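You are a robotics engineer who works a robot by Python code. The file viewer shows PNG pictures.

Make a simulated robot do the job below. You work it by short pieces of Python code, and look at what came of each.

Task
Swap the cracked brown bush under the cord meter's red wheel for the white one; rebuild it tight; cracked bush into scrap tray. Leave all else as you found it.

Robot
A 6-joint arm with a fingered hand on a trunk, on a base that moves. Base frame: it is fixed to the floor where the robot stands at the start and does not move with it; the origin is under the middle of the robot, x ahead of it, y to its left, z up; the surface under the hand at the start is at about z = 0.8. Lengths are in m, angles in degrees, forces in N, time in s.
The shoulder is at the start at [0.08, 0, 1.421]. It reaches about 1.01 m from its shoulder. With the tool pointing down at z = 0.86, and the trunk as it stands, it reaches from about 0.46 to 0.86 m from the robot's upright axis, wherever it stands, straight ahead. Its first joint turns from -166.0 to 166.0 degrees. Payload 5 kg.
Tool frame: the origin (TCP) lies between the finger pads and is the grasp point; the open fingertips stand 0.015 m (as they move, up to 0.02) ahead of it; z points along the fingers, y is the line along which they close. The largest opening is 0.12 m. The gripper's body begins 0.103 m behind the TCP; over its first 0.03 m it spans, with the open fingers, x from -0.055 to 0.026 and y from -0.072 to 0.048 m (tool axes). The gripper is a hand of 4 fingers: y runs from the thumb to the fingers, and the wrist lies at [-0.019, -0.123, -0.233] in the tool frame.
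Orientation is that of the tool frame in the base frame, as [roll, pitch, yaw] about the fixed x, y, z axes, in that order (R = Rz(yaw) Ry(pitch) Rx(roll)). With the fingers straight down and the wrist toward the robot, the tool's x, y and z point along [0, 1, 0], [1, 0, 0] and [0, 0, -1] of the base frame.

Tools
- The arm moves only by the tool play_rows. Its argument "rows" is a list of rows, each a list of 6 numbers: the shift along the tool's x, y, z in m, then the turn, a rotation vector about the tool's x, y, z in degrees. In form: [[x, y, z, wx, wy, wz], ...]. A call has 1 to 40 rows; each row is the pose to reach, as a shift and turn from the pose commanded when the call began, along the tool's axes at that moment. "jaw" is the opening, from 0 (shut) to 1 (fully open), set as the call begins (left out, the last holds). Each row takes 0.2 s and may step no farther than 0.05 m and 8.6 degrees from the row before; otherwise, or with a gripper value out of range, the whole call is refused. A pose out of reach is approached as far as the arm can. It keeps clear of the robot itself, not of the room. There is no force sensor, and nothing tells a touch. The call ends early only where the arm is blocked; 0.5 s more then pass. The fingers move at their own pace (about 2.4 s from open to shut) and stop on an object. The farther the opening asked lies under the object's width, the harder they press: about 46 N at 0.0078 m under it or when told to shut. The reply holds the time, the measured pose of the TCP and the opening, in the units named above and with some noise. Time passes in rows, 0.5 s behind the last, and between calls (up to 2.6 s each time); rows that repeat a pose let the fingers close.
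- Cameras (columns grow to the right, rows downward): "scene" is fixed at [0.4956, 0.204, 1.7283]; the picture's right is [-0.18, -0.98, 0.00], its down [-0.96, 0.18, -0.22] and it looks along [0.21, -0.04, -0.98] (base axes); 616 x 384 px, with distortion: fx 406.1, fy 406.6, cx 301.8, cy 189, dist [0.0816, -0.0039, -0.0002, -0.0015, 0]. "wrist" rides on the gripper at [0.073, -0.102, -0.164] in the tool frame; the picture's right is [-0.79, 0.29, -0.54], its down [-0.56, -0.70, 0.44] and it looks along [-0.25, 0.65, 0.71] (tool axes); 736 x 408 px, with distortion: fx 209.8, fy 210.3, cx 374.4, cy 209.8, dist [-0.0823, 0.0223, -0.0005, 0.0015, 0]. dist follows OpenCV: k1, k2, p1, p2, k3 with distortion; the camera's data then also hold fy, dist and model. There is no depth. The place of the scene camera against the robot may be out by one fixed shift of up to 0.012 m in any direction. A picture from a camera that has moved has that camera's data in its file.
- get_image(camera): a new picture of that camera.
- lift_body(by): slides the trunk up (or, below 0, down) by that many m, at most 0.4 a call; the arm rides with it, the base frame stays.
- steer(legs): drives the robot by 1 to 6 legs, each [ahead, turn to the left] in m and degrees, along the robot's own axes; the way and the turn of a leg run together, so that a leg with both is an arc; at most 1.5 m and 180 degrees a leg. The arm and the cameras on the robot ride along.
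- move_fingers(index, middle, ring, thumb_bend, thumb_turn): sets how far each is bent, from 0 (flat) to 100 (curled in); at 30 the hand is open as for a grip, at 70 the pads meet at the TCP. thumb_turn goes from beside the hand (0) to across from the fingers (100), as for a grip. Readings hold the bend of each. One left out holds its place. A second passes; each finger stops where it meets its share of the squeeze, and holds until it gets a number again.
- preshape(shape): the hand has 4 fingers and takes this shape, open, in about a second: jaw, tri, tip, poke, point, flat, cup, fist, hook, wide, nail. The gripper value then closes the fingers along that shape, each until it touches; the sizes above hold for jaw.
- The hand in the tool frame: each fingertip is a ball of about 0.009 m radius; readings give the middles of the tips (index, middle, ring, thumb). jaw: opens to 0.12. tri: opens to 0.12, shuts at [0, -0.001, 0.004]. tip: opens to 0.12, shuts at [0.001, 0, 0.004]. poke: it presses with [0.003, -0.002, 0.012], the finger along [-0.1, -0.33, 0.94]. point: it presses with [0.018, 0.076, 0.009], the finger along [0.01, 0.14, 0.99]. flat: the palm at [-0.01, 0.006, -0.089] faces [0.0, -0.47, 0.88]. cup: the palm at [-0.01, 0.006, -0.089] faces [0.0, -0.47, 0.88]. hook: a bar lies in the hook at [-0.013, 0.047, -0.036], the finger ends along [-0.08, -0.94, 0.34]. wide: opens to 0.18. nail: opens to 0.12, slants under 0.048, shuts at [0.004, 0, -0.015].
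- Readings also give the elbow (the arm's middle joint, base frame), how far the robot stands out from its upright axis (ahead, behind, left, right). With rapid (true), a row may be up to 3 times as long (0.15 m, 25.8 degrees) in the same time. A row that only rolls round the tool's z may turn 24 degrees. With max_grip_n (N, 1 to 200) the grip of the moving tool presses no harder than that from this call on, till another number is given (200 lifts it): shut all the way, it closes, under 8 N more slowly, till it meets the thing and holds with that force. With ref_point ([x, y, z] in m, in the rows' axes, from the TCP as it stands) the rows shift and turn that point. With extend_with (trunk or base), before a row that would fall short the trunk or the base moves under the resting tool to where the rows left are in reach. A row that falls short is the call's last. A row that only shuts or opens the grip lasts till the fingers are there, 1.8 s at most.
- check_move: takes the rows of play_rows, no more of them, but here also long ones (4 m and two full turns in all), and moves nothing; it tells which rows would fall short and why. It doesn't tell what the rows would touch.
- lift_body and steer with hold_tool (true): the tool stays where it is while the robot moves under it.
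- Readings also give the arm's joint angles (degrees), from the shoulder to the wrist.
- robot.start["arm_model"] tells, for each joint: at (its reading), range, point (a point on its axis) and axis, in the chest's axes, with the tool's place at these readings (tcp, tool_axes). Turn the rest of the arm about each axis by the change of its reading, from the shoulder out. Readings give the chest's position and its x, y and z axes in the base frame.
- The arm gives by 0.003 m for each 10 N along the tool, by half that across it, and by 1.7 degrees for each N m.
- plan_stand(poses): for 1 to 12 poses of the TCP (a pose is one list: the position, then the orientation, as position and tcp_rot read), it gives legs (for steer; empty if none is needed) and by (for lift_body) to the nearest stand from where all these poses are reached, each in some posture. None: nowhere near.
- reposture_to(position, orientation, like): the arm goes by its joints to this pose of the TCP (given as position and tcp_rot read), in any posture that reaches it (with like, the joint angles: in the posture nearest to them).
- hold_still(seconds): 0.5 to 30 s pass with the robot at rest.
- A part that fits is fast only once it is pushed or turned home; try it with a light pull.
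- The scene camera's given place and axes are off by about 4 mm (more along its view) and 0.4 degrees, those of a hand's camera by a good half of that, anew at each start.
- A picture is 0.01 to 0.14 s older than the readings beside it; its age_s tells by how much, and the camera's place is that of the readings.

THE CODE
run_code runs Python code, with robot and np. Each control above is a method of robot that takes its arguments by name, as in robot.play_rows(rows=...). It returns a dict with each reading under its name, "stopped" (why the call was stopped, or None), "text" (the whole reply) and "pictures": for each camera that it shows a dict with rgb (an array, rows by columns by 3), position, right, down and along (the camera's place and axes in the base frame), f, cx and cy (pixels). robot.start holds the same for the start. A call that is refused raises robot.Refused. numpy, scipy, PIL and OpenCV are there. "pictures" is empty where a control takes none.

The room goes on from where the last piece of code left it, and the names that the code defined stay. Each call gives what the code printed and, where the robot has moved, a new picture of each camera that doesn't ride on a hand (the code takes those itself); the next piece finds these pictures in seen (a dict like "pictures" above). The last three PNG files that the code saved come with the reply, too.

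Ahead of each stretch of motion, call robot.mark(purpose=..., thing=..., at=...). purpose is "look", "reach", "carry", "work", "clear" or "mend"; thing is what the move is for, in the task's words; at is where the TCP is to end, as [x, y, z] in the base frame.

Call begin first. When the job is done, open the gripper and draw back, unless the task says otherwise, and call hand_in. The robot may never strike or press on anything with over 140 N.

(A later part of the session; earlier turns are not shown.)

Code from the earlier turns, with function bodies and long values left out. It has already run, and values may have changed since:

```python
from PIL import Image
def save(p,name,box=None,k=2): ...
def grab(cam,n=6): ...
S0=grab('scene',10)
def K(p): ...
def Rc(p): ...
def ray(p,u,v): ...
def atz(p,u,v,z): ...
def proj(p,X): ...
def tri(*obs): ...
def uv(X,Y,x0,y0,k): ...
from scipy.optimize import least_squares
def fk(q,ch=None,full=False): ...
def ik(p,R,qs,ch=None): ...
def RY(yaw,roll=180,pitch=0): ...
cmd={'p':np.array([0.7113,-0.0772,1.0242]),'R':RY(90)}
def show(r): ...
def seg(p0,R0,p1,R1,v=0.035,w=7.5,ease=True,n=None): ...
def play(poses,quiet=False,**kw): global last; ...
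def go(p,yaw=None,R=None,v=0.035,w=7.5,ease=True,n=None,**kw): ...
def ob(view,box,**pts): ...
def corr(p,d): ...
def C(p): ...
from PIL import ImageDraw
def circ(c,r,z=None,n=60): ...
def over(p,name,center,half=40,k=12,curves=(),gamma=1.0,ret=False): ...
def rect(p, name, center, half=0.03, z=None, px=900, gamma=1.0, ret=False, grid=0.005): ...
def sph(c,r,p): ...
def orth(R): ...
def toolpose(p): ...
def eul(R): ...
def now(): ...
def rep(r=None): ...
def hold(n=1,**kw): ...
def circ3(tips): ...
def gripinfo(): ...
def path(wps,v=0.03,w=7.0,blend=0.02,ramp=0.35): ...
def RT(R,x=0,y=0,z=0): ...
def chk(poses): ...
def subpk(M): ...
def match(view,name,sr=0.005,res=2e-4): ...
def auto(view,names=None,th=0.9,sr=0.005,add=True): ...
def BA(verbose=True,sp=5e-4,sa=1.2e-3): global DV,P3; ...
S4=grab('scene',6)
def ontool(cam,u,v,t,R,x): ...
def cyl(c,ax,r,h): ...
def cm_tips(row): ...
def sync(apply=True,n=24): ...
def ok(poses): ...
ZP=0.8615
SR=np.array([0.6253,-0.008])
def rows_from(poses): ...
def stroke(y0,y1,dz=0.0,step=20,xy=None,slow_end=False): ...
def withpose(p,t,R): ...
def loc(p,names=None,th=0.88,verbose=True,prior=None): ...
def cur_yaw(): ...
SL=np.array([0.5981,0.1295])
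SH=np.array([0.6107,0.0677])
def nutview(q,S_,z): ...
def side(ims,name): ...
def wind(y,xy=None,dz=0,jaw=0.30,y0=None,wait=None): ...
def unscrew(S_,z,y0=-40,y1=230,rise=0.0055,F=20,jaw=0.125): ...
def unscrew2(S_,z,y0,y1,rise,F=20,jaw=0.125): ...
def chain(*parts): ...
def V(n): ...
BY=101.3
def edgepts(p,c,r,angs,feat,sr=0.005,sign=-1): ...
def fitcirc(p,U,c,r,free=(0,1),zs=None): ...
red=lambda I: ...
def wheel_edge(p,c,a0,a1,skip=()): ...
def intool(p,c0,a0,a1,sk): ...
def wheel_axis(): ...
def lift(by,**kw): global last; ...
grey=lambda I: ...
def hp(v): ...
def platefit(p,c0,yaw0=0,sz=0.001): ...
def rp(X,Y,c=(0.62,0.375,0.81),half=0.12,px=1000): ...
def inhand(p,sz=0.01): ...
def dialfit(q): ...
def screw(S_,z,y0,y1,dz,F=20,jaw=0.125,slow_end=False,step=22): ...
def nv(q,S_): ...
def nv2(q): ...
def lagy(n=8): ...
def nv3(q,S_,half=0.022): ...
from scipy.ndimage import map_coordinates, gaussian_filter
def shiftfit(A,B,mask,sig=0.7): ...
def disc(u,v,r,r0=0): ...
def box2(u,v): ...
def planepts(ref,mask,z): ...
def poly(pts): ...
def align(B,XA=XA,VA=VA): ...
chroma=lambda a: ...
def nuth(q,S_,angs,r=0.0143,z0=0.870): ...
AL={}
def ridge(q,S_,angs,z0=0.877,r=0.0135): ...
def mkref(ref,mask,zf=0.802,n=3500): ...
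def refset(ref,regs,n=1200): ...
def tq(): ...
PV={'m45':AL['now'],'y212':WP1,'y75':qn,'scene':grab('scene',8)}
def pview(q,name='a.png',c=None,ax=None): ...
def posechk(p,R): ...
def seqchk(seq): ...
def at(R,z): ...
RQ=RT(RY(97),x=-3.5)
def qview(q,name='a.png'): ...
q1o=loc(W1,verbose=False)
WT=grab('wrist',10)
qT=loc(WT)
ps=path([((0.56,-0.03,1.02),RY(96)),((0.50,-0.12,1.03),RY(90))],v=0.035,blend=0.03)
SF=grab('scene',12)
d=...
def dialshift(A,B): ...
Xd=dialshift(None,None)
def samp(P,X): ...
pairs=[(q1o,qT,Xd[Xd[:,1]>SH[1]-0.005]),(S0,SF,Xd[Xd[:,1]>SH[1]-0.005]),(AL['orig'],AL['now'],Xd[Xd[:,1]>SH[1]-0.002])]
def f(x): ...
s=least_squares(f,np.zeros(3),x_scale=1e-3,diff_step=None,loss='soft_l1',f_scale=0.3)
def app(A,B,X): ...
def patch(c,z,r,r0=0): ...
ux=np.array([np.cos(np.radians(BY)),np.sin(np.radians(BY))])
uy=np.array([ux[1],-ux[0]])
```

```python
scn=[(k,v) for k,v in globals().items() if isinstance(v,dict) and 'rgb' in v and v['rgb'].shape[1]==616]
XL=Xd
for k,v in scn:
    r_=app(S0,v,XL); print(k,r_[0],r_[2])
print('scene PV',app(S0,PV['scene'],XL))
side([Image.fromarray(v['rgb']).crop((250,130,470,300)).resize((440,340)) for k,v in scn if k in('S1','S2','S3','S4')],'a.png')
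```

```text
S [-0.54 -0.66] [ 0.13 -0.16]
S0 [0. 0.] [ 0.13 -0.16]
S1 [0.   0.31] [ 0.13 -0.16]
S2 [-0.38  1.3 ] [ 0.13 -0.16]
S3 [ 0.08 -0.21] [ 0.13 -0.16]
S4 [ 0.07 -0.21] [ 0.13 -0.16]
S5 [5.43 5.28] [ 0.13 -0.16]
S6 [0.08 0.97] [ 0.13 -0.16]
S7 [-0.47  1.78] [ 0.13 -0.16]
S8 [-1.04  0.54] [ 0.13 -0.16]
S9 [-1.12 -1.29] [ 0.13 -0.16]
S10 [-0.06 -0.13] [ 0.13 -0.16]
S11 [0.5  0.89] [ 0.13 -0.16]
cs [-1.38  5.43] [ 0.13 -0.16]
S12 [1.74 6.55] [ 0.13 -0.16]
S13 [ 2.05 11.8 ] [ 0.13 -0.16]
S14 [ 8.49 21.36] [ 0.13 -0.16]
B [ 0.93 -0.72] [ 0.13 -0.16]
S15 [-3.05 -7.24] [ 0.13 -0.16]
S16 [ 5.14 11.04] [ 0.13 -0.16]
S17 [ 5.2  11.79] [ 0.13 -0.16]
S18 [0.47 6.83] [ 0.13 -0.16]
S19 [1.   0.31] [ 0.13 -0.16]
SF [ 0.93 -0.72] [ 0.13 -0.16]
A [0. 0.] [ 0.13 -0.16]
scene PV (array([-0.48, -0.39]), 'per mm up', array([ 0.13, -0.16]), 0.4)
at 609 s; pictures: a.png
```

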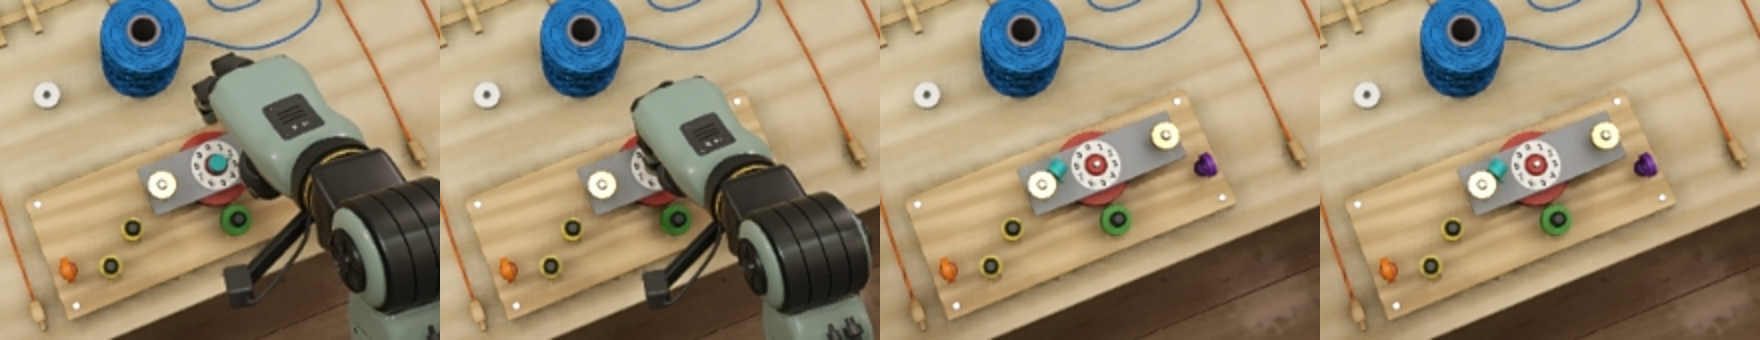

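```python
ks=['S0','S4','S5','S6','S7','S8','S9','S10','S11','S19']
o_=Image.new('RGB',(1800,600))
for i,k in enumerate(ks):
    v=globals()[k]; im=Image.fromarray(v['rgb']).crop((280,150,448,290)).resize((360,300),Image.BICUBIC); ImageDraw.Draw(im).text((5,5),k,fill='black'); o_.paste(im,((i%5)*360,(i//5)*300))
o_.save('a.png')
def app2(A,B,X):
    def f(x):
        a=samp(A,X); b=samp(B,X+np.r_[x,0]); return (a-a.mean())/a.std()-(b-b.mean())/b.std()
    best=min((least_squares(f,np.array(x0)*1e-3,x_scale=1e-3,loss='soft_l1',f_scale=0.3) for x0 in ((0,0),(1,0),(0,1),(0,-1),(-1,0))),key=lambda s:s.cost)
    return np.round(best.x*1e3,2),round(float(np.std(best.fun)),2)
Xr=patch(SH,ZP,0.029,0.0175)
for k in ks+['S','SF']: print(k,app2(S4,globals()[k],Xr))
```

```text
S0 (array([-0.1 ,  0.24]), 0.26)
S4 (array([0., 0.]), 0.0)
S5 (array([ 1.28, 12.71]), 1.2)
S6 (array([-1.36,  0.8 ]), 1.28)
S7 (array([-0.69,  1.82]), 1.27)
S8 (array([-1.13,  0.82]), 0.22)
S9 (array([-0.84, -0.74]), 0.94)
S10 (array([-0.35, -0.  ]), 0.98)
S11 (array([0.42, 1.15]), 0.23)
S19 (array([0.67, 0.35]), 1.16)
S (array([-0.64, -0.38]), 0.22)
SF (array([ 0.85, -0.46]), 0.27)
at 609 s; pictures: a.png
```

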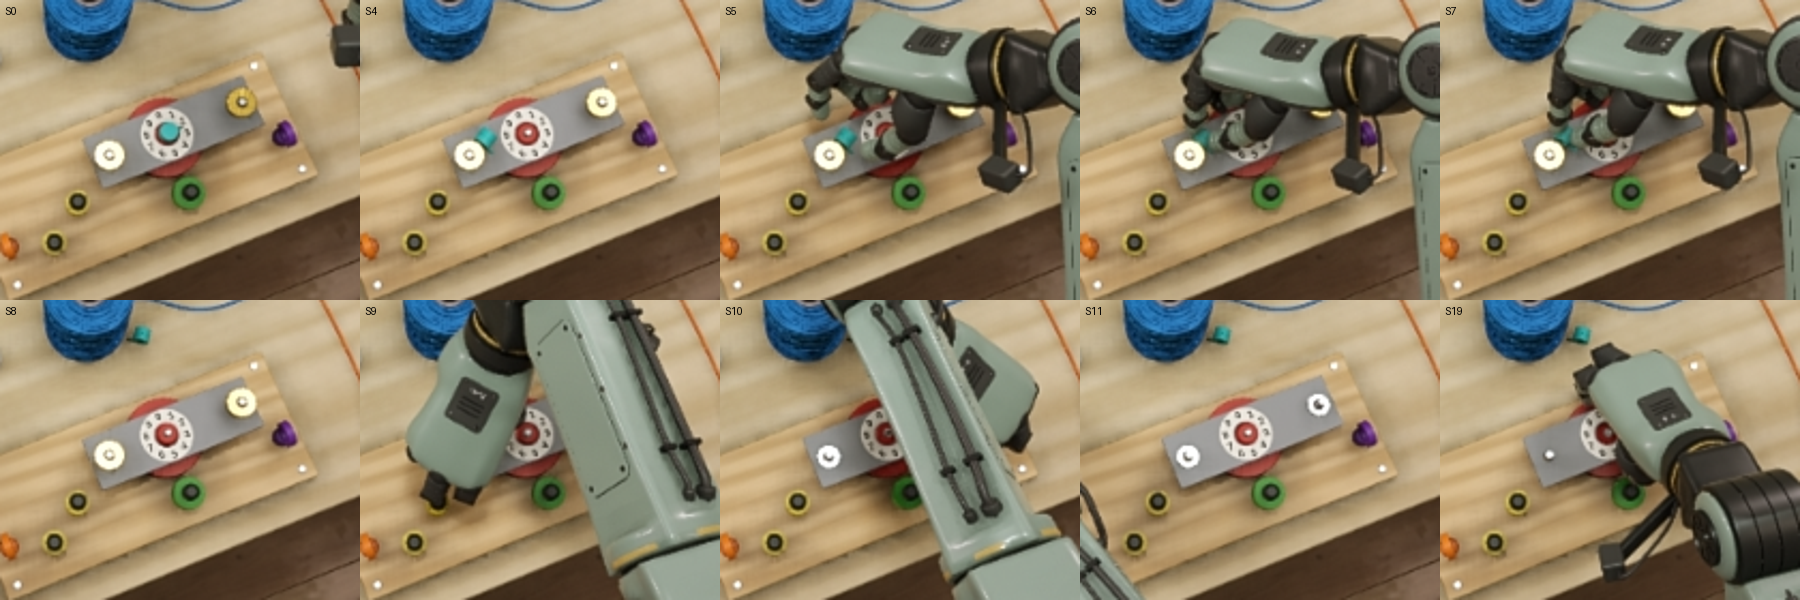

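Request:
hand_in()

```text
Handed in.
```

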